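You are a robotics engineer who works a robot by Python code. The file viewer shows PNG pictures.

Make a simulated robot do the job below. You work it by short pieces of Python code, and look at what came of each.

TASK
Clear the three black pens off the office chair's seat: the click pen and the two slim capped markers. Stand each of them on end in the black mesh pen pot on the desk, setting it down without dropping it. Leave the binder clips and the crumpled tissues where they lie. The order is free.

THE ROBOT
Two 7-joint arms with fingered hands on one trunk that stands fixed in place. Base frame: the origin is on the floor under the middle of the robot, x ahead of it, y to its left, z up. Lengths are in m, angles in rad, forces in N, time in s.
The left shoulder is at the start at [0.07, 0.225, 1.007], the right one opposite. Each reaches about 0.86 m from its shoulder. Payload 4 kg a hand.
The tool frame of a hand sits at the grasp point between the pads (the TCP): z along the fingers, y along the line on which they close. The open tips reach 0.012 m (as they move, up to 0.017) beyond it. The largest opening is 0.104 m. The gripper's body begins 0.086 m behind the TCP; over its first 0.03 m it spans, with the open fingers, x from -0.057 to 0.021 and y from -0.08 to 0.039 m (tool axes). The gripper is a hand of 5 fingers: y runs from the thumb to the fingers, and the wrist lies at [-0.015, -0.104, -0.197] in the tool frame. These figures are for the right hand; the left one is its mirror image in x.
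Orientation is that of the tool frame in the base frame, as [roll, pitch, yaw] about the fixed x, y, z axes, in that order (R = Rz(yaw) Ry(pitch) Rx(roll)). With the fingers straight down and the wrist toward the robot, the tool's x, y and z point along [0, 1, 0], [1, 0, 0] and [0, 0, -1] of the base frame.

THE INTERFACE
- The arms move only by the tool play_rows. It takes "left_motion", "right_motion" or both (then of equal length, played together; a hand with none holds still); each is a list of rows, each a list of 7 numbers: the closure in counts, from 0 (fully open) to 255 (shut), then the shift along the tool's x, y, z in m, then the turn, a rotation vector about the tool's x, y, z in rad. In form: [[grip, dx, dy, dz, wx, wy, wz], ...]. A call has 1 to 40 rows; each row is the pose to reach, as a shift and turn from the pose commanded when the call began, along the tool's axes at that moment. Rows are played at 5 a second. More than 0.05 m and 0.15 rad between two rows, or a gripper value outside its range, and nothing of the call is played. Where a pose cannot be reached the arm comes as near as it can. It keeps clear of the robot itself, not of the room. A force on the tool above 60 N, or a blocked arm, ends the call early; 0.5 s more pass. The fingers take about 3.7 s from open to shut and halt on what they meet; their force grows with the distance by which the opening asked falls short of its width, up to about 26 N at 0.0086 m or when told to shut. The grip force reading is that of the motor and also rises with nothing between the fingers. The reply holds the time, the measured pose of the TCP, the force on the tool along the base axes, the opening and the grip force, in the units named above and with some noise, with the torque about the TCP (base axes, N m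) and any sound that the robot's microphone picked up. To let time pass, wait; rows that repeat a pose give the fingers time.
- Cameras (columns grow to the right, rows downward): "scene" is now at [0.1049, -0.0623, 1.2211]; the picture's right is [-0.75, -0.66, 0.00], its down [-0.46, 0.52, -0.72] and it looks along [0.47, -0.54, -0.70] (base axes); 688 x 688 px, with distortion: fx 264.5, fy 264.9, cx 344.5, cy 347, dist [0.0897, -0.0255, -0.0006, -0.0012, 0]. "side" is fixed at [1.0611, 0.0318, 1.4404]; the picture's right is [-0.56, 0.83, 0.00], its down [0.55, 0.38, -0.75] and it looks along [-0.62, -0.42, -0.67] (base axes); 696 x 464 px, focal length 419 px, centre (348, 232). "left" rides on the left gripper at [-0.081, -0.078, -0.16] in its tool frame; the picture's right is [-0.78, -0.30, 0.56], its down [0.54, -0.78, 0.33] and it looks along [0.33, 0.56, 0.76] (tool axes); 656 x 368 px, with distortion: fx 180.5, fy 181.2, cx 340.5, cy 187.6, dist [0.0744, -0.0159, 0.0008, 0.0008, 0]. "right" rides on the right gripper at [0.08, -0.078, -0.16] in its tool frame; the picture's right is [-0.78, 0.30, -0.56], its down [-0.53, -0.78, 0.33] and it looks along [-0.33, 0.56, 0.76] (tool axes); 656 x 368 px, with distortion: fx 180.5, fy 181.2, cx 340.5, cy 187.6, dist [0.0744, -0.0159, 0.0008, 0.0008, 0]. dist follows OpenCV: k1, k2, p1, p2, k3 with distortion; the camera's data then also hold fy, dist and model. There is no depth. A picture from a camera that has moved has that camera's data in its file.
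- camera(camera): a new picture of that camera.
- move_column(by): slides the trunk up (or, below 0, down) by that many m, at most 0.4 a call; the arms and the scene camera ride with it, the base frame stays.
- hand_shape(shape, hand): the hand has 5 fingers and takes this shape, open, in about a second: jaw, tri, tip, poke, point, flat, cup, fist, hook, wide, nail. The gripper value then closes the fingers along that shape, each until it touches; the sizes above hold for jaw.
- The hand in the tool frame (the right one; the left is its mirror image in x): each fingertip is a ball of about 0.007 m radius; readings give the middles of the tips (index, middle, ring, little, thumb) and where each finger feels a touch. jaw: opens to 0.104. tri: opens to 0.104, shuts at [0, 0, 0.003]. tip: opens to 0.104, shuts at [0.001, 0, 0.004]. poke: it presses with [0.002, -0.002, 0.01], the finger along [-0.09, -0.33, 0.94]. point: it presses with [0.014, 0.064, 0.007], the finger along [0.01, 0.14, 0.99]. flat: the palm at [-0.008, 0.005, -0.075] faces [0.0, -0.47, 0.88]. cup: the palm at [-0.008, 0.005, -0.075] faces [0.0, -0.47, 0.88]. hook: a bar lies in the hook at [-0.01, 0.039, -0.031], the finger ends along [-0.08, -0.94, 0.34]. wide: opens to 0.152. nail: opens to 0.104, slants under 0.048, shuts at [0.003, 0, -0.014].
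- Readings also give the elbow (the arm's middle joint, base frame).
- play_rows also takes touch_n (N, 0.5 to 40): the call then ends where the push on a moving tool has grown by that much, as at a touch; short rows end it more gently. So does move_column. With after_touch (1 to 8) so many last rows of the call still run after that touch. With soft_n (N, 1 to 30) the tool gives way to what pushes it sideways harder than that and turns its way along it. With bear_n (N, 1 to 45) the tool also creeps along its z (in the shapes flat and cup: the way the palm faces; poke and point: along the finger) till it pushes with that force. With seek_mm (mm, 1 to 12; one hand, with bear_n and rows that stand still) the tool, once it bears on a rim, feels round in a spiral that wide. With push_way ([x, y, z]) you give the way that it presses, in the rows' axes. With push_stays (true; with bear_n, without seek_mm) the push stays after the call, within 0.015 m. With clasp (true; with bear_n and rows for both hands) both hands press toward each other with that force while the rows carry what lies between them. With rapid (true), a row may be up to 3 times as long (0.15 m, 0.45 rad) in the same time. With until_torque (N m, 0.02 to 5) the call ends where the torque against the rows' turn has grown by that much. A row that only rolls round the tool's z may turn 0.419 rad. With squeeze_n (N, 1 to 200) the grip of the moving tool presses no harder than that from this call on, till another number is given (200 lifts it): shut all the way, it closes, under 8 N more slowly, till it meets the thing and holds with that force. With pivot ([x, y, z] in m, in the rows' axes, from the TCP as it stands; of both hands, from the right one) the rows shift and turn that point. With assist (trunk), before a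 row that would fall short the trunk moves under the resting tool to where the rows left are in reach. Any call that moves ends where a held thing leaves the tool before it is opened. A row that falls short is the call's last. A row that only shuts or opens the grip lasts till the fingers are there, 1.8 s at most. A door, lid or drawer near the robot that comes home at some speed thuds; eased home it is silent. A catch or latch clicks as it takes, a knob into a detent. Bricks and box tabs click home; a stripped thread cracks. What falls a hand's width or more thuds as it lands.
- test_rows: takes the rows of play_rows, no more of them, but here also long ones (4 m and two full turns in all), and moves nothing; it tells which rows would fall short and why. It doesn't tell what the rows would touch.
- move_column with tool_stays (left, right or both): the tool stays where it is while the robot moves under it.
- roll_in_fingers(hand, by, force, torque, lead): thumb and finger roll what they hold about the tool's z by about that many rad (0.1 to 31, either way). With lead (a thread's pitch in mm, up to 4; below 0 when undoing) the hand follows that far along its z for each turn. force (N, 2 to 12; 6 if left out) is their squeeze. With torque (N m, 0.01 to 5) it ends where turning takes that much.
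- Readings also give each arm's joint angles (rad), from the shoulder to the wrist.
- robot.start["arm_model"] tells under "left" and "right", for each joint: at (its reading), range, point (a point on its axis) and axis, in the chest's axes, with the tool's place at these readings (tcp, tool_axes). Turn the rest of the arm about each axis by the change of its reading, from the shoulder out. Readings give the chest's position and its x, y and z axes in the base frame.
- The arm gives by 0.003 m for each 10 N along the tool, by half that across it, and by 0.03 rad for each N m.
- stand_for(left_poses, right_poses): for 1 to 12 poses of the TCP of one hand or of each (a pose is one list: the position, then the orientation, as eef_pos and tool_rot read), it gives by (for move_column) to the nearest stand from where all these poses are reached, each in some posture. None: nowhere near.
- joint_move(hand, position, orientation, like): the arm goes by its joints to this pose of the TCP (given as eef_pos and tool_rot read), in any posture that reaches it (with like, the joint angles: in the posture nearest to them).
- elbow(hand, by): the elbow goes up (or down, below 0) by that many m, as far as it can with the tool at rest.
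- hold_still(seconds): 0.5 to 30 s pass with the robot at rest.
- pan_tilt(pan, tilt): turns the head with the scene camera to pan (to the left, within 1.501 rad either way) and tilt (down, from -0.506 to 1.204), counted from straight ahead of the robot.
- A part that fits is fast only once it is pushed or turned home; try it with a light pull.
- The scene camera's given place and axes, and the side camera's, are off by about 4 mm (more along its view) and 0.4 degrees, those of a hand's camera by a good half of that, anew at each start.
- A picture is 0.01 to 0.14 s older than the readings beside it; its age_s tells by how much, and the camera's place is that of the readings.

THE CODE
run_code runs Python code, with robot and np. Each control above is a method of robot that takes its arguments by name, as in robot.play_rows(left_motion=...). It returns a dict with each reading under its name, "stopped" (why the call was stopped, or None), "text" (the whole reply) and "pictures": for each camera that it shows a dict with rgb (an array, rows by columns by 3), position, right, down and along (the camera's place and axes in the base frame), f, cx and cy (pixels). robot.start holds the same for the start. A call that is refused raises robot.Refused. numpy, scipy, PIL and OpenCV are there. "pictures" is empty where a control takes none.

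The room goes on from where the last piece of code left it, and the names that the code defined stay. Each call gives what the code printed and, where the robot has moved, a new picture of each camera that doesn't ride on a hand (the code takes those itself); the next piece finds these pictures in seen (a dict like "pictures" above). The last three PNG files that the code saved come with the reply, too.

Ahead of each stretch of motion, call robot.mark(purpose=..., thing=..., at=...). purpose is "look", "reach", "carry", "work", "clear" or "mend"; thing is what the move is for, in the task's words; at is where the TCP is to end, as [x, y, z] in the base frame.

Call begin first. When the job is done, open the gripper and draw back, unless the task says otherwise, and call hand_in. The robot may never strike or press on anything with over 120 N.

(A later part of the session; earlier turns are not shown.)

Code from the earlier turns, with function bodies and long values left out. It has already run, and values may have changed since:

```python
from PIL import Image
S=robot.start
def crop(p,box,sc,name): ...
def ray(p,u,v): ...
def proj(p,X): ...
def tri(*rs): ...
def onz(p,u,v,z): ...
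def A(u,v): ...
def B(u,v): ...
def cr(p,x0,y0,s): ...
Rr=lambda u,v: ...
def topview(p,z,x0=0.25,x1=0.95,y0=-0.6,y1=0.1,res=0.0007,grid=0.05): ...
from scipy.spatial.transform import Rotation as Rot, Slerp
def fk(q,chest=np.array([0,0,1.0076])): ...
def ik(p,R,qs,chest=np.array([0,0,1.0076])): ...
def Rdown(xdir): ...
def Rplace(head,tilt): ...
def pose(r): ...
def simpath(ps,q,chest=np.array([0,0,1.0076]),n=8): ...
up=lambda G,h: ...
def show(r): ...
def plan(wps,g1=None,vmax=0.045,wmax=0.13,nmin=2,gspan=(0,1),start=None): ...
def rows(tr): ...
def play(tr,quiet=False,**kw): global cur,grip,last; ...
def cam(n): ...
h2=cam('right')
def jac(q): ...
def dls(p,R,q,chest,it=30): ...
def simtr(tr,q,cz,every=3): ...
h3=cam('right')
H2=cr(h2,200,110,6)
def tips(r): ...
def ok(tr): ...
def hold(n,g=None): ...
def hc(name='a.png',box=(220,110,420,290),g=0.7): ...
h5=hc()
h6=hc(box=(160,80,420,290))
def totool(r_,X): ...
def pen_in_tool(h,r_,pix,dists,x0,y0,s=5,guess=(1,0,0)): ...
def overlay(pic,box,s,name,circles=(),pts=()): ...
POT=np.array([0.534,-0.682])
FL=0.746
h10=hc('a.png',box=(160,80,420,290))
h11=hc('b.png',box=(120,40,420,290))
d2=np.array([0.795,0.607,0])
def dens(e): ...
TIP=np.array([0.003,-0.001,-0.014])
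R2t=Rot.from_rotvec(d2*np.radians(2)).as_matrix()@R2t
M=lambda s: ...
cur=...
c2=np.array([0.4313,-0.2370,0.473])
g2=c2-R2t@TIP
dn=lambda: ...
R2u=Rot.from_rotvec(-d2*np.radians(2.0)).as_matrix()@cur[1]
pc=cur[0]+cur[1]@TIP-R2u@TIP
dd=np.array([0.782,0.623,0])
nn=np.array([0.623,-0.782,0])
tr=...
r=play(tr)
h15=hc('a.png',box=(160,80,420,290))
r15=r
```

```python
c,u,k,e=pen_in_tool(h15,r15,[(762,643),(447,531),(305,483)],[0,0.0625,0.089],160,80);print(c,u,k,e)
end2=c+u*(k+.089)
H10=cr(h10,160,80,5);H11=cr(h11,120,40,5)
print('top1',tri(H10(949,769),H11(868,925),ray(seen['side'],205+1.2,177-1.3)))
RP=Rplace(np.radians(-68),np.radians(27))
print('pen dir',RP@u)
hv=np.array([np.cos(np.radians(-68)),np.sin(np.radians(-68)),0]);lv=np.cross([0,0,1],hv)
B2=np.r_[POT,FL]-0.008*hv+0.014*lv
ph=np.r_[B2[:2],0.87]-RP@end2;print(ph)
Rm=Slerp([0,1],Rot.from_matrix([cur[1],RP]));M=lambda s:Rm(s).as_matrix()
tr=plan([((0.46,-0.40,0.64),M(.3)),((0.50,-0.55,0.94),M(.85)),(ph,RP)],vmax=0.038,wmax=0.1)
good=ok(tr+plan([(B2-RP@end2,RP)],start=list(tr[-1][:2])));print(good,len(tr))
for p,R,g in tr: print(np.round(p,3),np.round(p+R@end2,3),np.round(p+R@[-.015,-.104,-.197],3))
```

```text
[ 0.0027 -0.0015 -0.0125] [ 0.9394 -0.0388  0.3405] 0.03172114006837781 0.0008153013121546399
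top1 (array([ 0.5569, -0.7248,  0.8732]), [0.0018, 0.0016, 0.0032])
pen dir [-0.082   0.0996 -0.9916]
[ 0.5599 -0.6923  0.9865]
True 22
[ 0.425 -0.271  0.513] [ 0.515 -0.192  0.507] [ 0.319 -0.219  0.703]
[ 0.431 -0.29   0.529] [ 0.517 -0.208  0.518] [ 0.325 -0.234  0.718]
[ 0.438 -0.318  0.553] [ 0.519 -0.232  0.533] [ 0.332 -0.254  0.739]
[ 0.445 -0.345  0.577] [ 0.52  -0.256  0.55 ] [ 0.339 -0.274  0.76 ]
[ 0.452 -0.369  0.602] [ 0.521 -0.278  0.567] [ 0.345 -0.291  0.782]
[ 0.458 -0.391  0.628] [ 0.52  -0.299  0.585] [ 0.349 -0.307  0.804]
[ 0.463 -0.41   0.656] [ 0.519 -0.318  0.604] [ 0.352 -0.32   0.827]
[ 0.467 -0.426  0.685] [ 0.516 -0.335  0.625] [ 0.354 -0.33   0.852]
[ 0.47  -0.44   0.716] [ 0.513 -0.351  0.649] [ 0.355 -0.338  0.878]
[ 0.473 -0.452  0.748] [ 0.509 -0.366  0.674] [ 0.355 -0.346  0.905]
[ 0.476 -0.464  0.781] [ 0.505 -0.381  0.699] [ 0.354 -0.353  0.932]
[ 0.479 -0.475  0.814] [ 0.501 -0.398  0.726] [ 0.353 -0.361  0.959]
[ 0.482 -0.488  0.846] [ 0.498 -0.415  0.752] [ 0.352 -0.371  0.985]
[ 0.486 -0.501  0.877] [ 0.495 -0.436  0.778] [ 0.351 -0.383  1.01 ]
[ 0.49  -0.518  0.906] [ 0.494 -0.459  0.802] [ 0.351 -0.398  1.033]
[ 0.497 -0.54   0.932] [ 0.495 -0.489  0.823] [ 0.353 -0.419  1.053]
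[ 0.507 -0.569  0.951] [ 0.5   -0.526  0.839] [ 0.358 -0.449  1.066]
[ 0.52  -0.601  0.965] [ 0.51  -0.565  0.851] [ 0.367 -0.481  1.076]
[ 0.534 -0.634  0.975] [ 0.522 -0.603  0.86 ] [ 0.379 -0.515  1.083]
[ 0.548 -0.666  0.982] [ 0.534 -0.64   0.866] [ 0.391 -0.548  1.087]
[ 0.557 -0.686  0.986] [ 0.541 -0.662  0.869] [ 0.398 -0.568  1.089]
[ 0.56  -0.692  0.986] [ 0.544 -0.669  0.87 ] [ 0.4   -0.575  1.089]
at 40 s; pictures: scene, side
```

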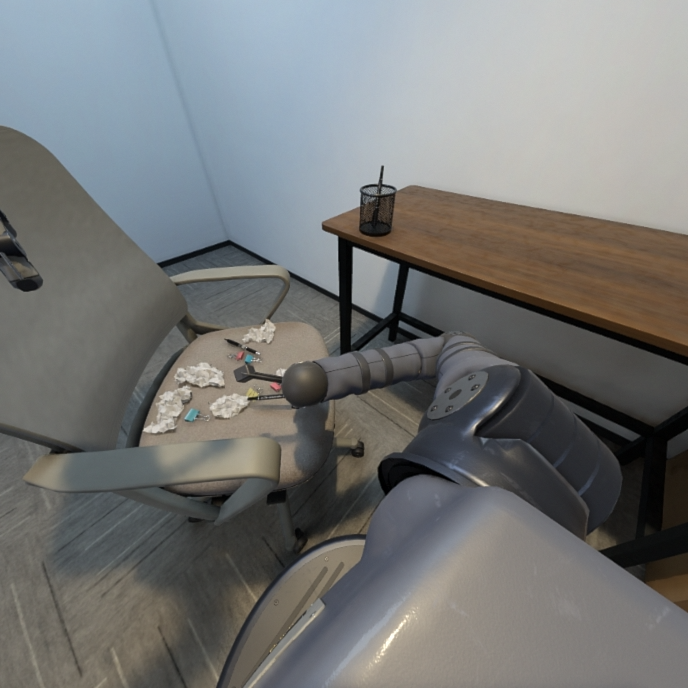

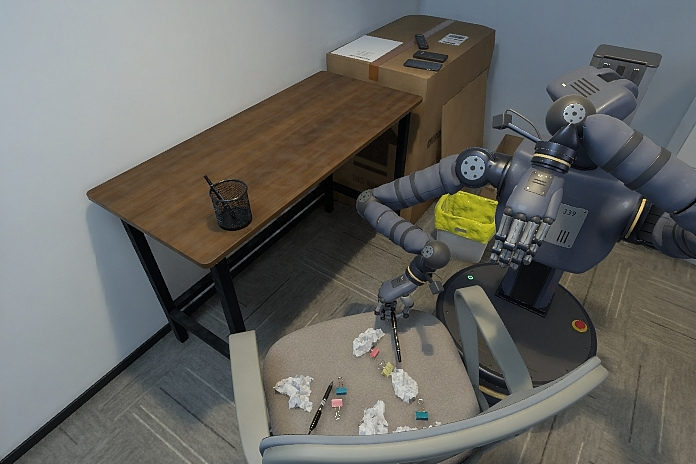

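```python
robot.mark(purpose='carry',thing='slim capped marker (by the near armrest)',at=[float(a) for a in B2-RP@end2])
r=play(tr)
h16=hc('a.png',box=(120,40,420,290));r16=r
```

```text
stopped: None
time_s: 44.4
right_eef_pos: [0.5622, -0.6911, 0.9877]
right_tool_rot: [-3.134, 1.103, 1.966]
right_wrist_force: [0.1, -0.8, -0.5]
right_moment: [-0.01, -0.01, 0.01]
right_opening: 0.008
right_grasp_force: 2.7
right_shape: nail
right_fingertips: [[0.0029, 0.0094, -0.0142], [-0.0088, -0.0029, -0.0548], [-0.0259, -0.0068, -0.0636], [-0.0358, -0.0055, -0.0676], [0.0035, -0.014, -0.0142]]
right_touch: [[0.0029, 0.0052, -0.0123], -, -, -, [0.0025, -0.0084, -0.0148]]
right_joint angles: [1.651, 1.129, -0.604, 1.185, 0.775, -1.339, -1.108]
right_elbow: [0.22, -0.516, 0.845]
right joints allow a turn about the tool's z of: [3.316, -0.873]
chest position: [-0.0001, -0.0008, 0.815]
aim [ 0.5599 -0.6923  0.9865] off [0.0023 0.0012 0.0012] rot off 0.007
at 45 s; pictures: scene, side, a.png
```

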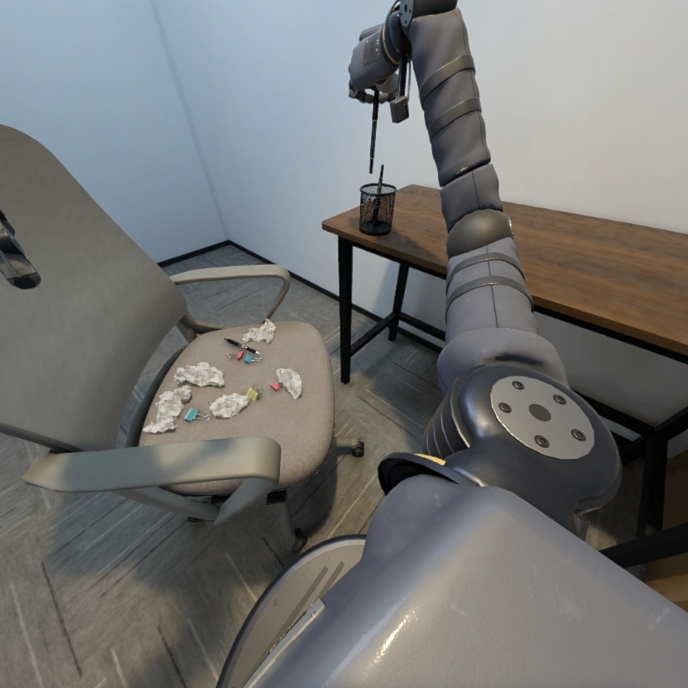

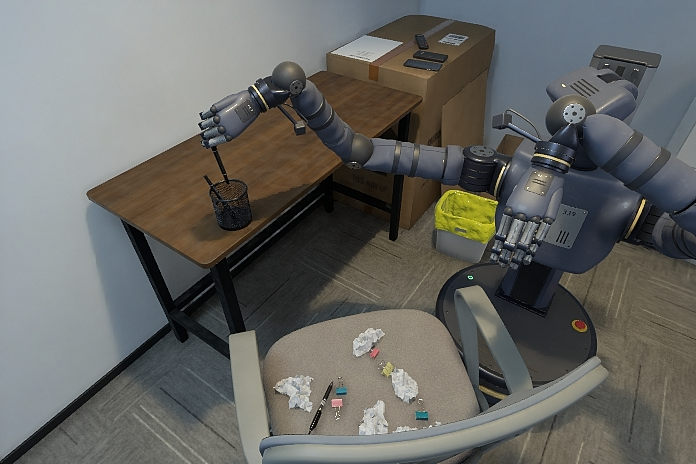

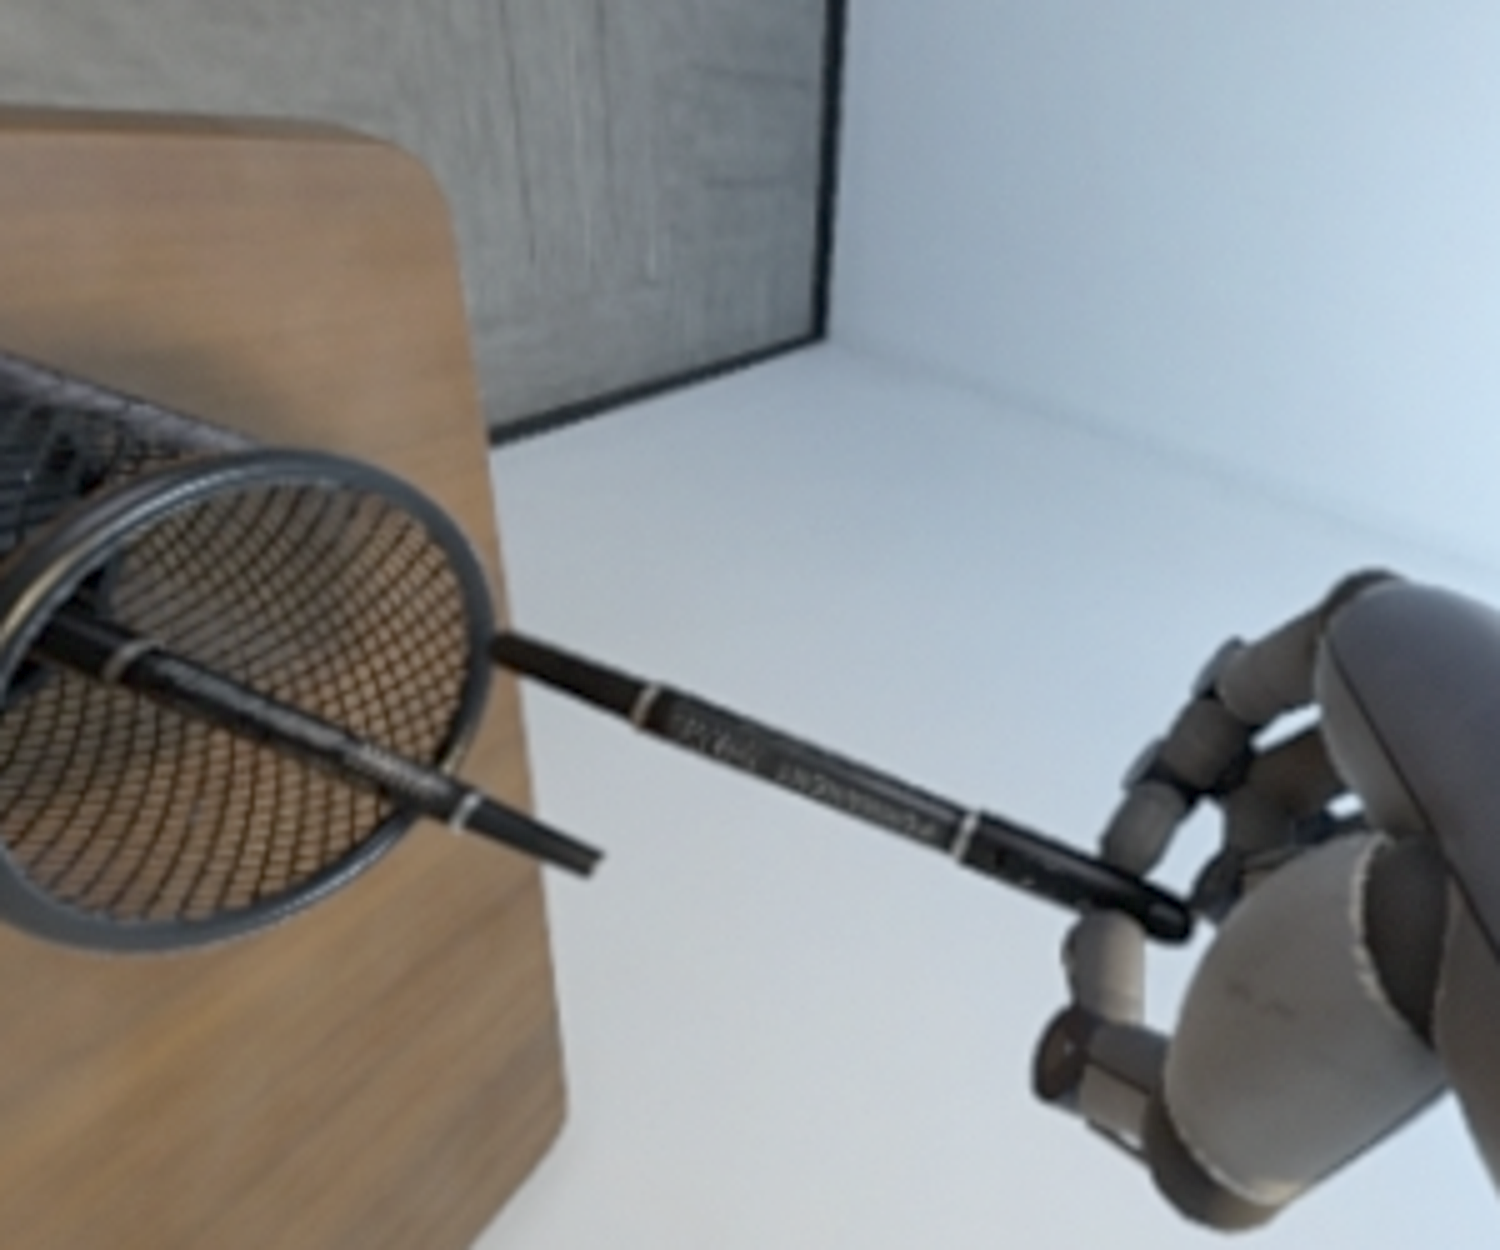

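```python
c,u,k,e=pen_in_tool(h16,r16,[(965,836),(646,706),(494,643)],[0,0.0625,0.089],120,40);print(c,u,k,e)
end2=c+u*(k+.089)
off=pose(r)[0]-cur[0]
RP=Rplace(np.radians(-68),np.radians(29));print('pen dir',RP@u)
B2=np.r_[POT,FL]-0.002*hv+0.015*lv
pe=B2-RP@end2-off*[1,1,0]*0.7
pin=pe+RP@c;print('pinch',pin,(pin-np.r_[POT,0])@hv,(pin-np.r_[POT,0])@lv)
tr=plan([(pe+[0,0,0.009],RP)],vmax=0.028)
assert ok(tr) and (pin-np.r_[POT,0])@hv<0.024
r=play(tr,quiet=True)
assert not r['stopped']
r=play([(cur[0]-[0,0,0.002*i],RP,255) for i in range(1,9)],touch_n=1.0)
h17=hc('b.png',box=(160,80,420,290));print(pose(r)[0]+pose(r)[1]@end2)
```

```text
[ 0.0032 -0.0023 -0.0127] [ 0.9618 -0.0301  0.2721] 0.033049171897881605 0.00015199308792362629
pen dir [-0.1134  0.2004 -0.9731]
pinch [ 0.5594 -0.6998  0.8648] 0.026036869643607716 0.016878306158020277
Traceback (most recent call last):
  File "code32", line 10, in <module>
    assert ok(tr) and (pin-np.r_[POT,0])@hv<0.024
           ^^^^^^^^^^^^^^^^^^^^^^^^^^^^^^^^^^^^^^
AssertionError
at 45 s; pictures: scene, side
```

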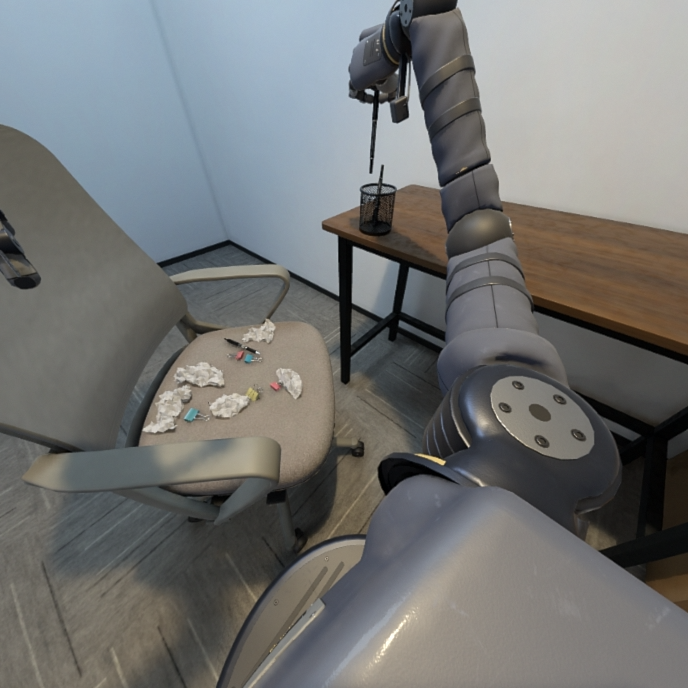

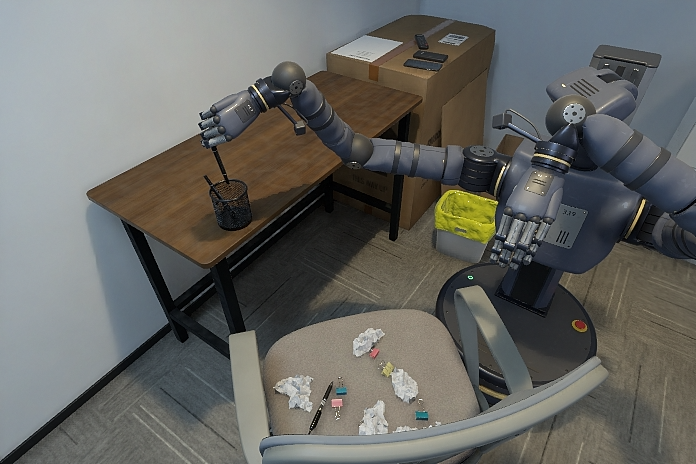

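```python
RP=cur[1]
B2=np.r_[POT,FL]-0.004*hv+0.015*lv
pe=B2-RP@end2-off*[1,1,0]*0.7
pin=pe+RP@c;print('pinch',pin,(pin-np.r_[POT,0])@hv,(pin-np.r_[POT,0])@lv)
tr=plan([(pe+[0,0,0.009],RP)],vmax=0.028)
assert ok(tr) and (pin-np.r_[POT,0])@hv<0.024
r=play(tr,quiet=True)
assert not r['stopped']
r=play([(cur[0]-[0,0,0.002*i],RP,255) for i in range(1,9)],touch_n=1.0)
h17=hc('b.png',box=(160,80,420,290));print(pose(r)[0]+pose(r)[1]@end2)
```

```text
pinch [ 0.5571 -0.6941  0.8657] 0.019874919099591694 0.016878306158020367
aim [ 0.564  -0.7051  0.8718] off [0.0006 0.0008 0.0002] rot off 0.005
stopped: stopped in row 7 (right hand): the force on the tool changed by as much as was asked; the commanded pose now lies on the row's line, as far along as the tool got
time_s: 48.2
right_eef_pos: [0.5666, -0.7041, 0.861]
right_tool_rot: [-3.134, 1.103, 1.964]
right_wrist_force: [0.3, 0.0, 0.7]
right_moment: [0.0, -0.02, 0.0]
right_opening: 0.0087
right_grasp_force: 2.6
right_shape: nail
right_fingertips: [[0.0029, 0.0094, -0.0142], [-0.0077, -0.0031, -0.0538], [-0.0252, -0.0065, -0.0609], [-0.0355, -0.0069, -0.0665], [0.0014, -0.0127, -0.0148]]
right_touch: [[0.0025, 0.0045, -0.0126], -, -, -, [0.003, -0.007, -0.0144]]
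right_joint angles: [1.19, 1.395, -0.628, 1.405, 0.929, -0.997, -0.855]
right_elbow: [0.1414, -0.5482, 0.8075]
right joints allow a turn about the tool's z of: [4.014, -2.269]
chest position: [0.001, -0.0004, 0.8172]
stopped in row 7 (right hand): the force on the tool changed by as much as was asked; the commanded pose now lies on the row's line, as far along as the tool got
aim [ 0.564  -0.7051  0.8558] off [0.0026 0.001  0.0052] rot off 0.005
[ 0.5471 -0.6731  0.7441]
at 48 s; pictures: scene, side, b.png
```

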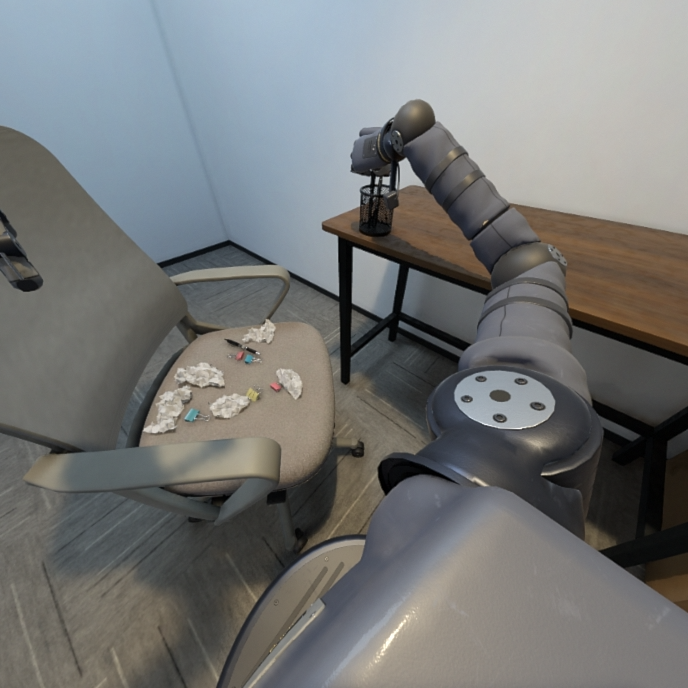

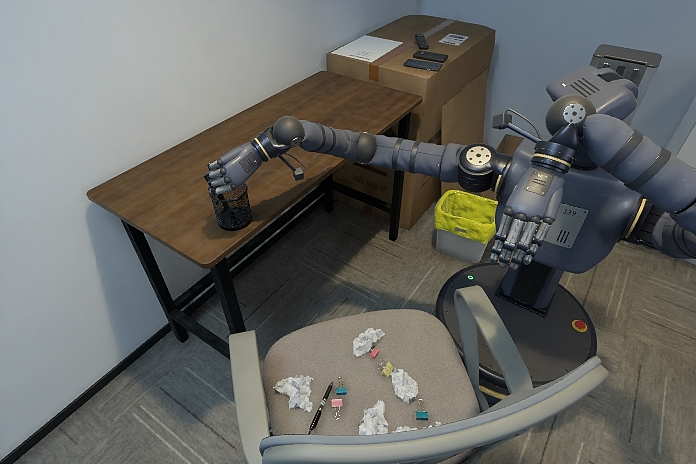

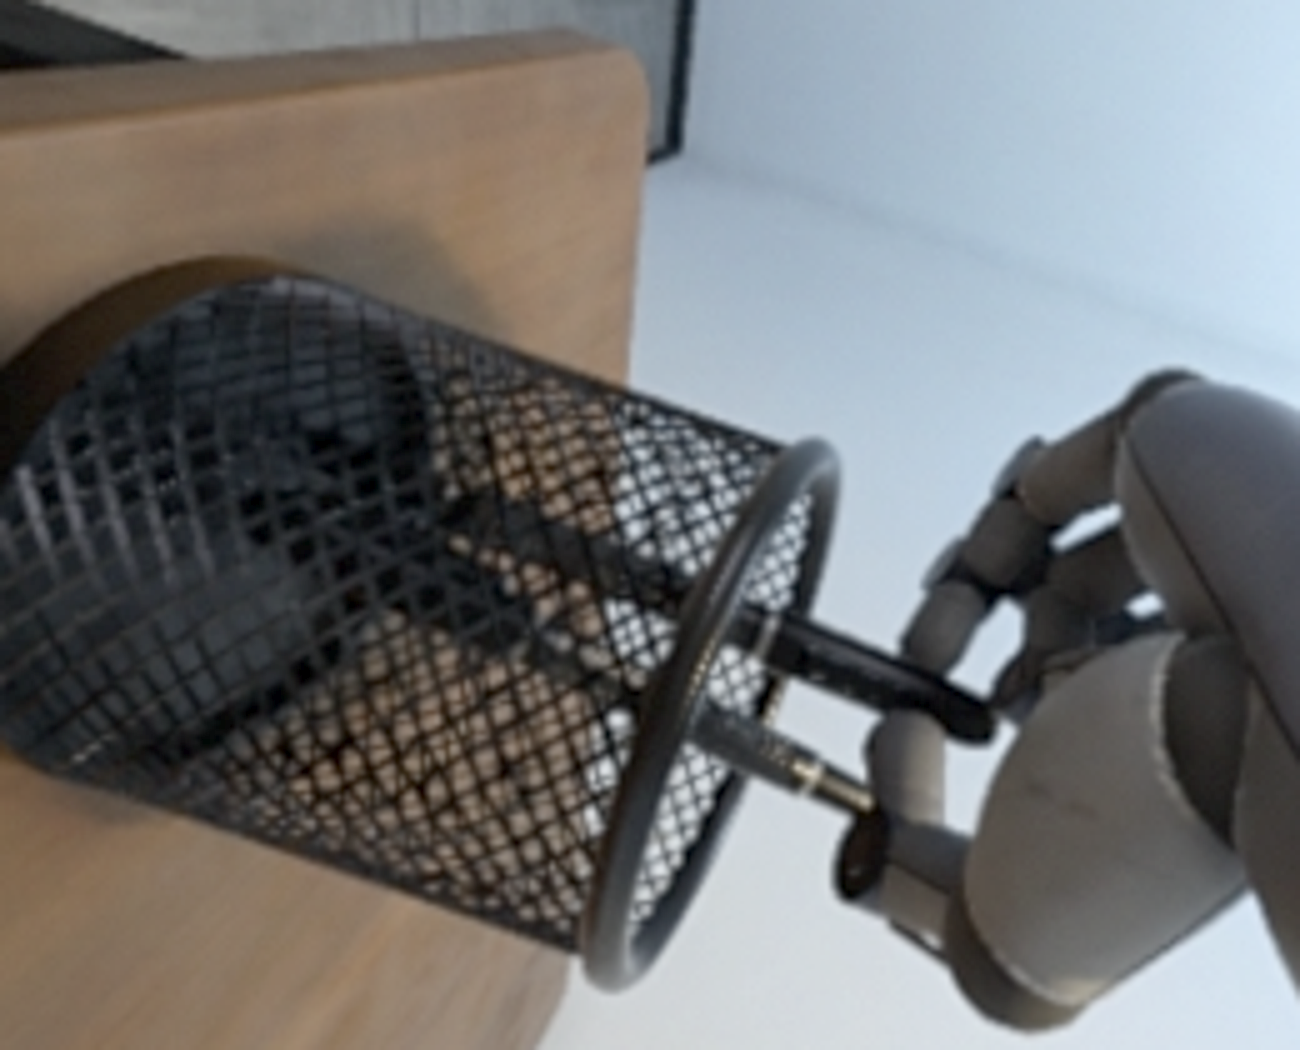

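```python
cur=[np.r_[pe[:2],pose(r)[0][2]],RP]
pb=cur[0]+[0,0,0.045]-0.05*hv
robot.mark(purpose='clear',thing='slim capped marker (by the near armrest)',at=[float(a) for a in pb])
r=play(hold(1,198),quiet=True)
h18=hc('a.png',box=(160,80,420,290));print(r['right_opening'],r.get('right_touch'))
ims=[topview(h,0.4725,x0=0.60,x1=0.79,y0=-0.37,y1=-0.23,res=0.0003,grid=0.02) for h in (h2,h3,h5,h15)]
Image.fromarray(np.hstack(ims)).save('b.png')
```

```text
aim [ 0.564  -0.7051  0.861 ] off [ 0.0028  0.0009 -0.0003] rot off 0.005
0.0229 None
at 50 s; pictures: scene, side, a.png, b.png
```

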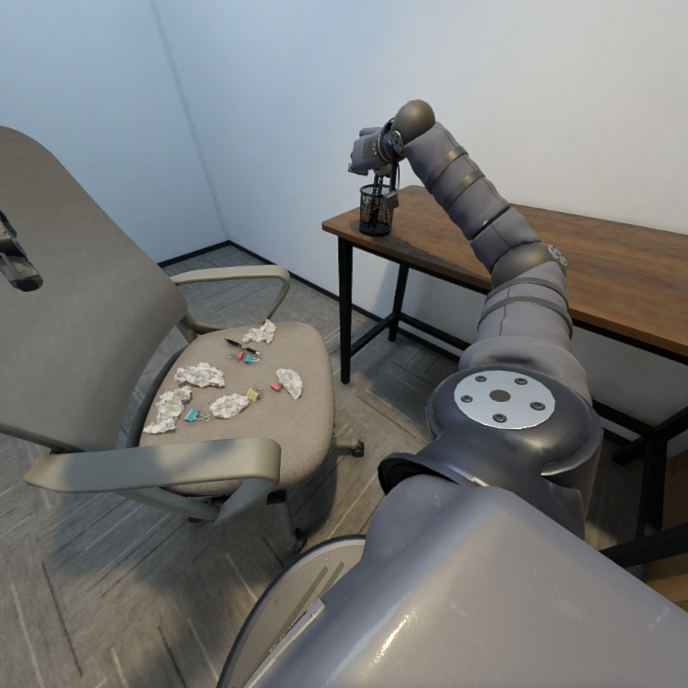

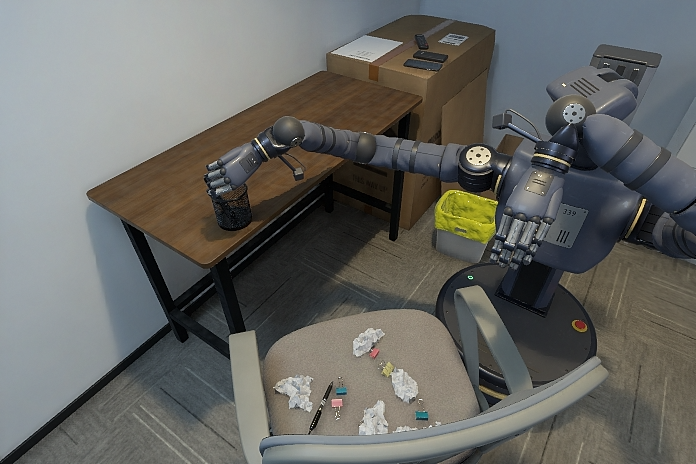

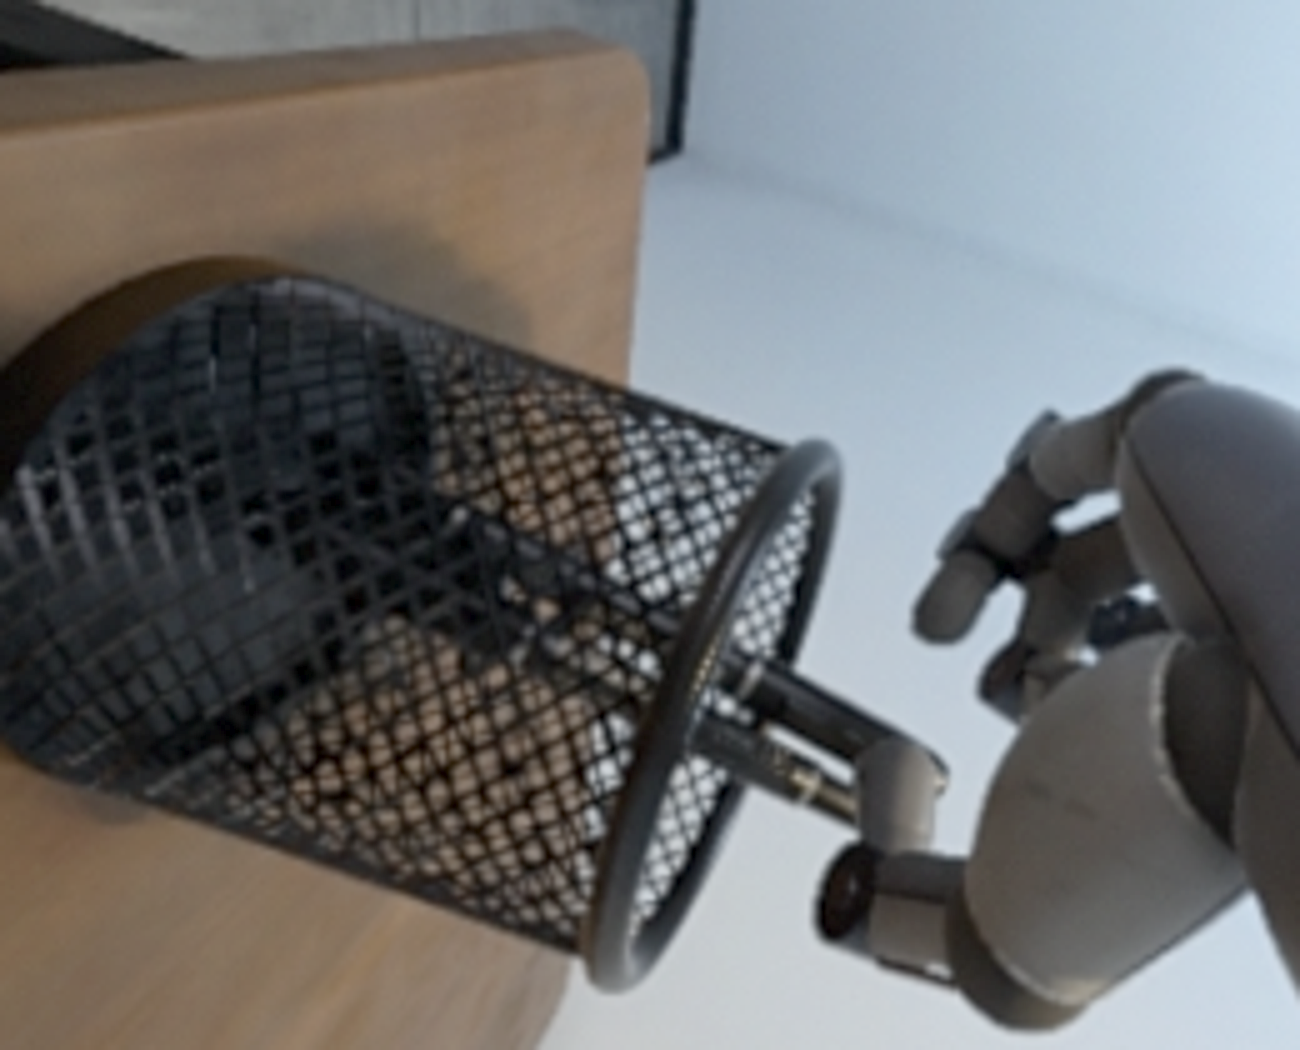

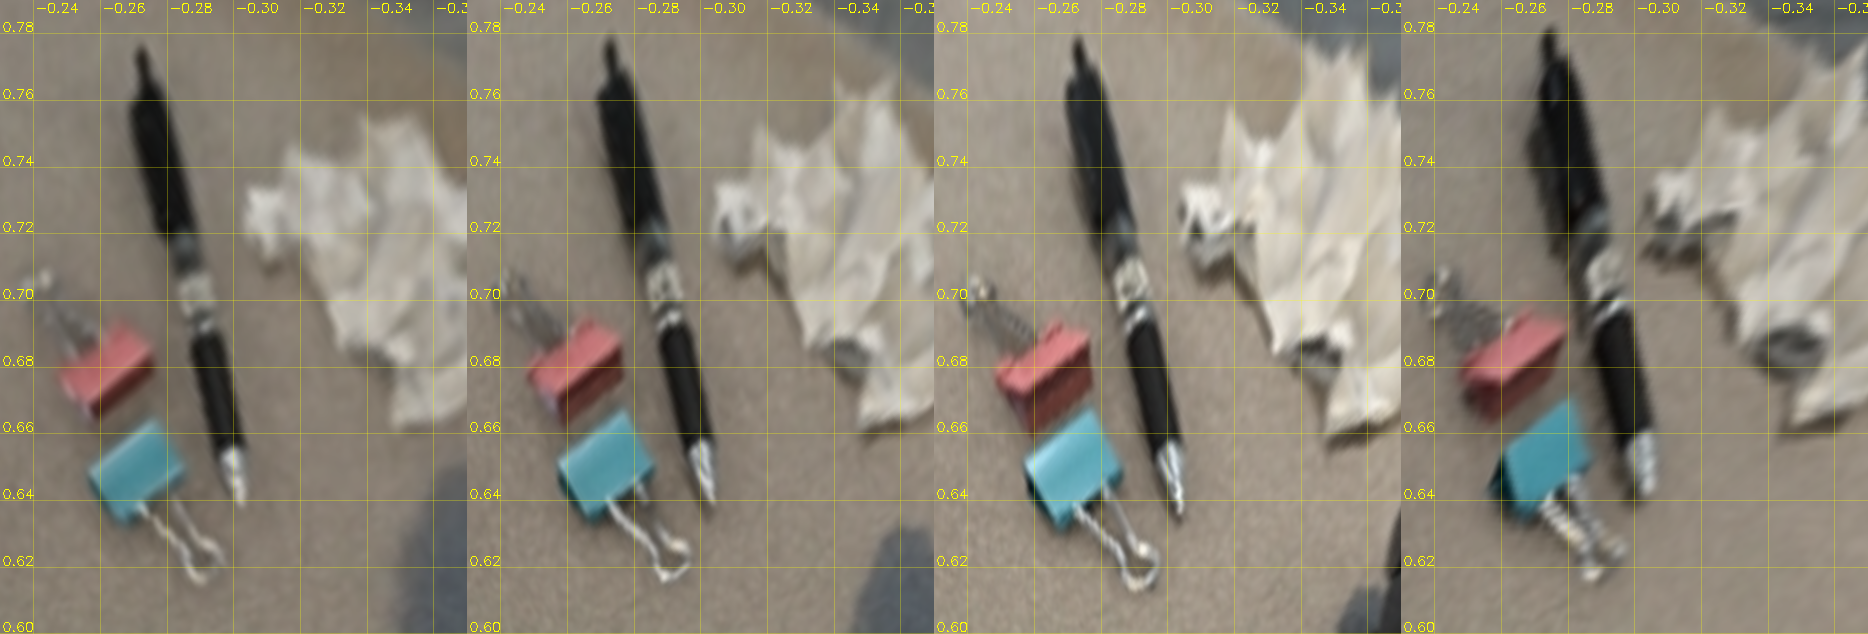

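```python
def toolx(h,r_,x0,y0,s,uv,x):
    p,R=pose(r_);o,d=cr(h,x0,y0,s)(*uv);o=R.T@(o-p);d=R.T@d;return o+d*(x-o[0])/d[0]
for nm,uv,x in (('thumb tip',(897,775),.002),('thumb disk',(843,893),.010),('thumb knuckle',(885,905),.002),('idx tip',(943,608),.003),('idx dip',(980,555),.003),('idx pip',(1040,470),.003)):
    print(nm,toolx(h18,r,160,80,5,uv,x))
H15=cr(h15,160,80,5);H6=cr(h6,160,80,5)
print('blue top corner',tri(H6(657,253),H15(470,0),H2(440,336)))
print('blue top corner2',tri(H6(558,243),H15(420,40),H2(348,334)))
crop(S['pictures']['scene'],(350,60,500,240),5,'a.png')
```

```text
thumb tip [ 0.002  -0.0187 -0.0173]
thumb disk [ 0.01   -0.0441 -0.0268]
thumb knuckle [ 0.002  -0.0428 -0.0268]
idx tip [ 0.003   0.0189 -0.016 ]
idx dip [ 0.003   0.0297 -0.0243]
idx pip [ 0.003   0.0468 -0.0377]
blue top corner (array([ 0.6609, -0.2768,  0.4797]), [0.0006, 0.0004, 0.0004])
blue top corner2 (array([ 0.6456, -0.2574,  0.4795]), [0.0008, 0.0003, 0.0006])
at 50 s; pictures: a.png
```

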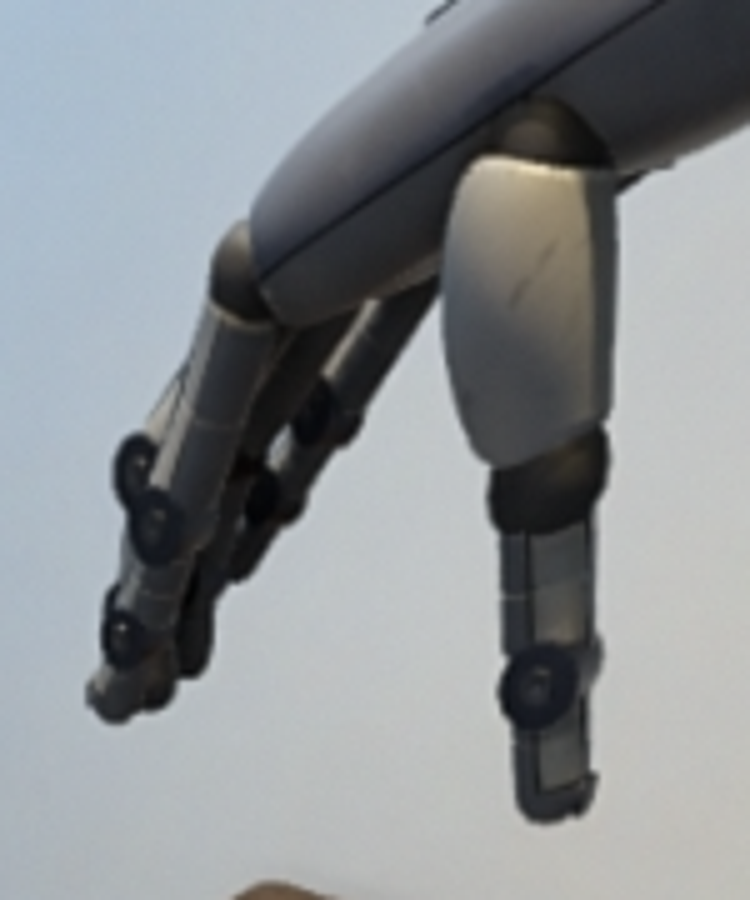

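```python
tr=plan([(cur[0]+[0,0,0.018]-0.012*hv,RP),(pb,RP)],vmax=0.03)
assert ok(tr)
r=play(tr,quiet=True)
h19=hc('a.png',box=(120,40,420,290));r19=r
d3=np.array([0.9775,0.211,0]);c3=np.array([0.668,-0.2966,0.473])
robot.mark(purpose='reach',thing='click pen',at=[float(a) for a in c3])
r=robot.hand_shape(shape='tip',hand='right');show(r);grip=0
R3=Rdown(d3)@Rot.from_euler('y',8,degrees=True).as_matrix()
Rm=Slerp([0,1],Rot.from_matrix([RP,R3]));M=lambda s:Rm(s).as_matrix()
tr=plan([((0.56,-0.52,0.85),M(.2)),((0.64,-0.335,0.60),M(.85)),(c3+[0,0,0.04],R3)],209,gspan=(0,.75))
good=ok(tr+plan([(c3-[0,0,.008],R3)],209,start=list(tr[-1][:2])));print(len(tr),good)
for p,R,g in tr: print(np.round(p,3),np.round(p+R@[.09,-.088,-.175],3),np.round(p+R@[-.015,-.104,-.197],3))
```

```text
aim [ 0.5453 -0.6587  0.906 ] off [0.0013 0.0013 0.0016] rot off 0.005
stopped: None
time_s: 52.0
right_eef_pos: [0.5469, -0.6575, 0.9074]
right_tool_rot: [-3.134, 1.103, 1.964]
right_wrist_force: [0.0, 0.1, 0.5]
right_moment: [0.0, 0.03, 0.0]
right_opening: 0.09
right_grasp_force: 0.1
right_shape: tip
right_fingertips: [[-0.0002, 0.0566, 0.0016], [-0.0095, -0.004, -0.0466], [-0.0245, -0.0078, -0.0556], [-0.0353, -0.0091, -0.0614], [0.0007, -0.0578, 0.0018]]
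right_joint angles: [1.283, 1.377, -0.588, 1.548, 0.885, -1.201, -0.798]
right_elbow: [0.146, -0.5463, 0.8134]
chest position: [0.0011, -0.0004, 0.8172]
19 True
[ 0.546 -0.646  0.902] [ 0.394 -0.493  0.903] [ 0.388 -0.527  1.005]
[ 0.549 -0.618  0.893] [ 0.405 -0.457  0.897] [ 0.395 -0.495  0.998]
[ 0.552 -0.577  0.879] [ 0.421 -0.406  0.889] [ 0.404 -0.45   0.987]
[ 0.557 -0.539  0.861] [ 0.441 -0.358  0.88 ] [ 0.416 -0.406  0.973]
[ 0.562 -0.51   0.843] [ 0.462 -0.321  0.87 ] [ 0.429 -0.373  0.959]
[ 0.568 -0.486  0.823] [ 0.484 -0.291  0.861] [ 0.443 -0.347  0.945]
[ 0.574 -0.465  0.803] [ 0.506 -0.266  0.853] [ 0.457 -0.324  0.93 ]
[ 0.581 -0.446  0.782] [ 0.529 -0.246  0.844] [ 0.471 -0.305  0.915]
[ 0.588 -0.429  0.76 ] [ 0.551 -0.23   0.836] [ 0.486 -0.288  0.9  ]
[ 0.595 -0.413  0.737] [ 0.573 -0.218  0.827] [ 0.5   -0.274  0.884]
[ 0.603 -0.398  0.714] [ 0.595 -0.209  0.817] [ 0.514 -0.262  0.867]
[ 0.611 -0.384  0.689] [ 0.615 -0.203  0.806] [ 0.528 -0.252  0.849]
[ 0.619 -0.369  0.663] [ 0.635 -0.199  0.794] [ 0.542 -0.242  0.83 ]
[ 0.628 -0.355  0.636] [ 0.653 -0.196  0.78 ] [ 0.556 -0.233  0.809]
[ 0.637 -0.339  0.608] [ 0.67  -0.195  0.764] [ 0.569 -0.225  0.787]
[ 0.647 -0.323  0.577] [ 0.686 -0.194  0.745] [ 0.581 -0.216  0.761]
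[ 0.659 -0.308  0.542] [ 0.702 -0.195  0.72 ] [ 0.595 -0.209  0.731]
[ 0.666 -0.3    0.52 ] [ 0.71  -0.196  0.704] [ 0.602 -0.205  0.712]
[ 0.668 -0.297  0.513] [ 0.713 -0.197  0.699] [ 0.605 -0.204  0.706]
at 52 s; pictures: scene, side, a.png
```

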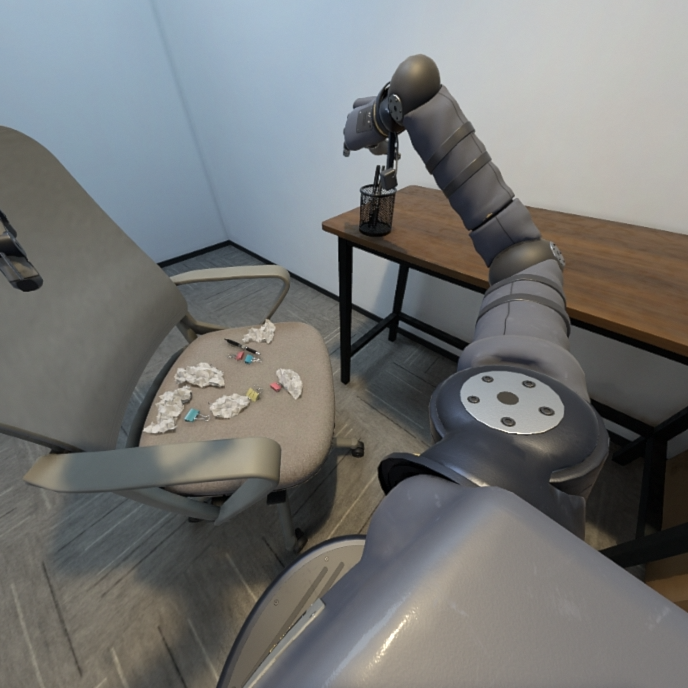

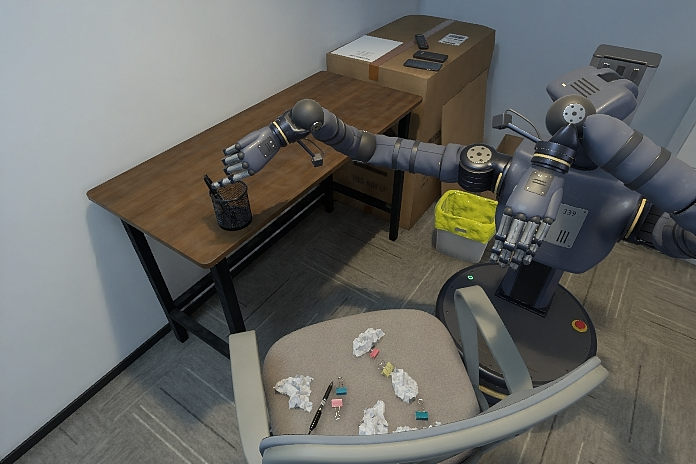

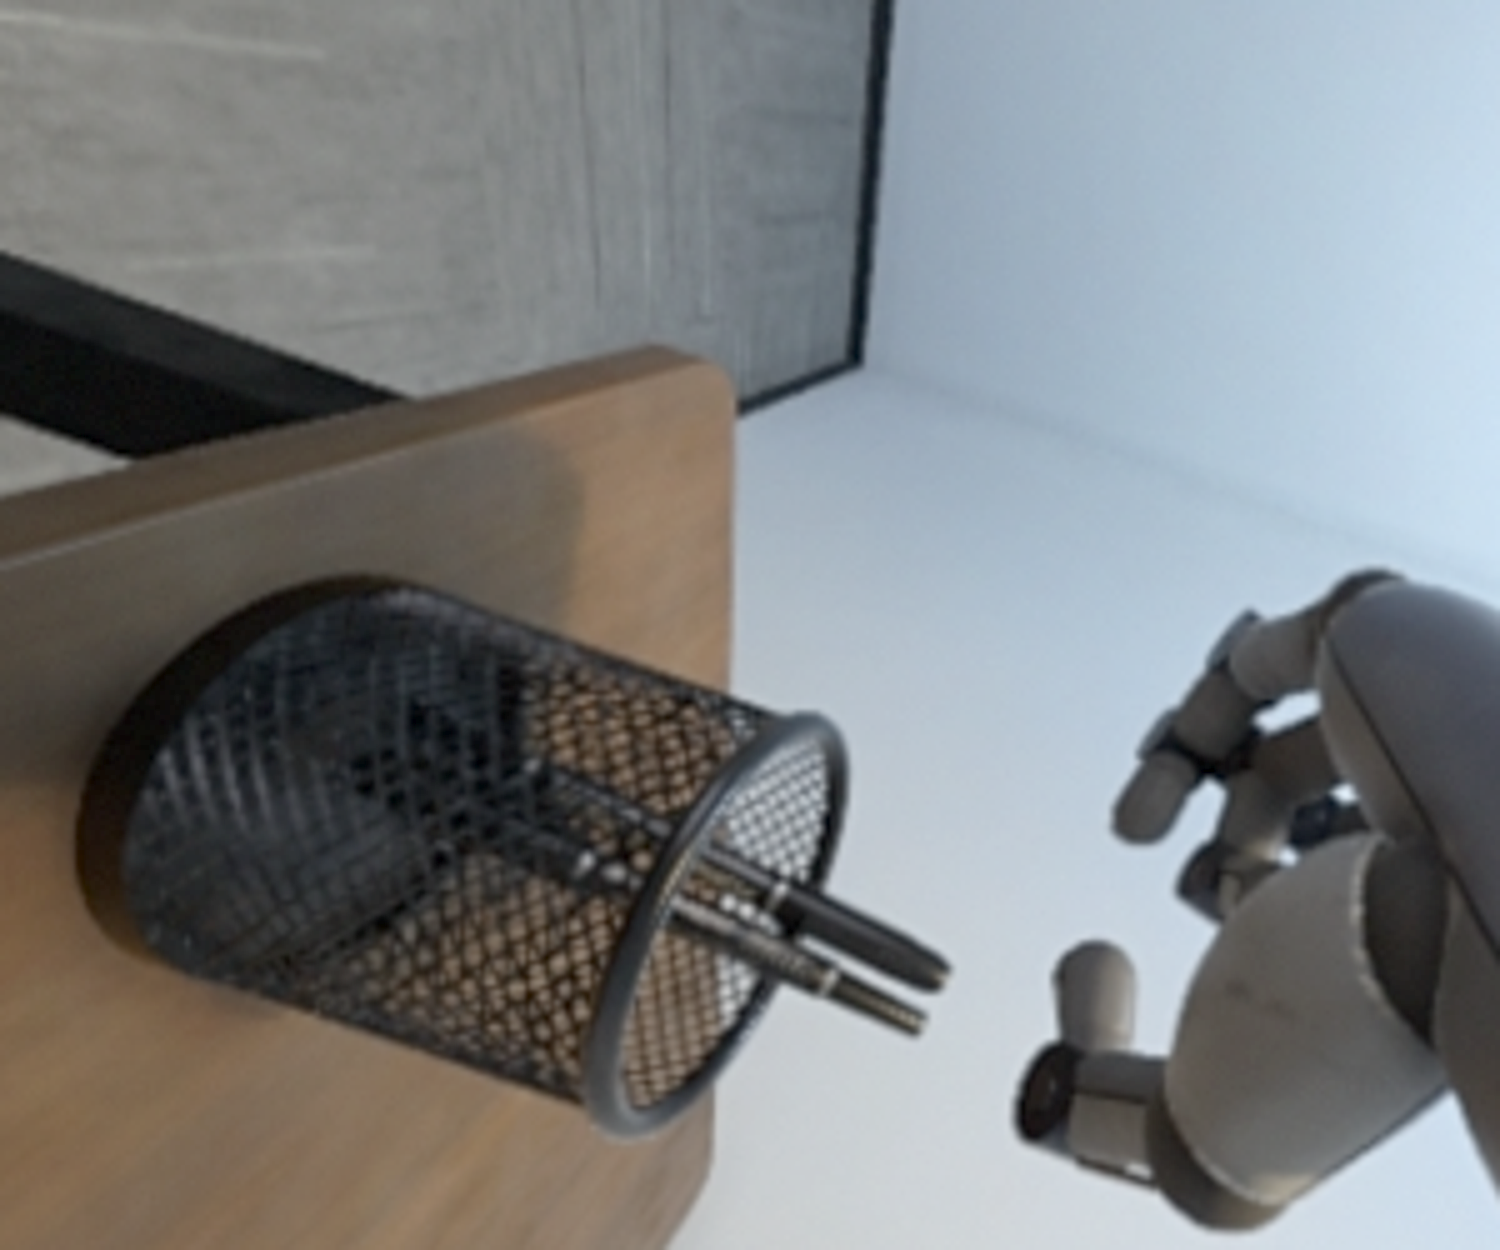

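```python
r=play(tr)
if np.linalg.norm(pose(r)[0]-cur[0])>0.005: cur=list(pose(r))
h20=hc('a.png',box=(200,100,420,290));r20=r
Image.fromarray(topview(h20,0.472,x0=0.60,x1=0.79,y0=-0.37,y1=-0.22,res=0.0002,grid=0.01)).save('b.png')
```

```text
stopped: None
time_s: 58.6
right_eef_pos: [0.6668, -0.2958, 0.5112]
right_tool_rot: [3.135, -0.137, 0.215]
right_wrist_force: [0.5, -1.3, 1.0]
right_moment: [0.03, -0.02, 0.0]
right_opening: 0.0193
right_grasp_force: 0.1
right_shape: tip
right_fingertips: [[0.0016, 0.0152, 0.0036], [-0.0095, -0.004, -0.0466], [-0.0251, -0.0064, -0.055], [-0.0362, -0.0084, -0.062], [-0.0001, -0.0181, 0.0038]]
right_joint angles: [0.887, 0.325, -0.611, 1.232, 0.0, -1.829, 1.646]
right_elbow: [0.3255, -0.3184, 0.6293]
right joints allow a turn about the tool's z of: [0.873, -3.142]
chest position: [0.0012, -0.0003, 0.8167]
aim [ 0.668  -0.2966  0.513 ] off [-0.0012  0.0008 -0.0018] rot off 0.007
at 59 s; pictures: scene, side, a.png, b.png
```

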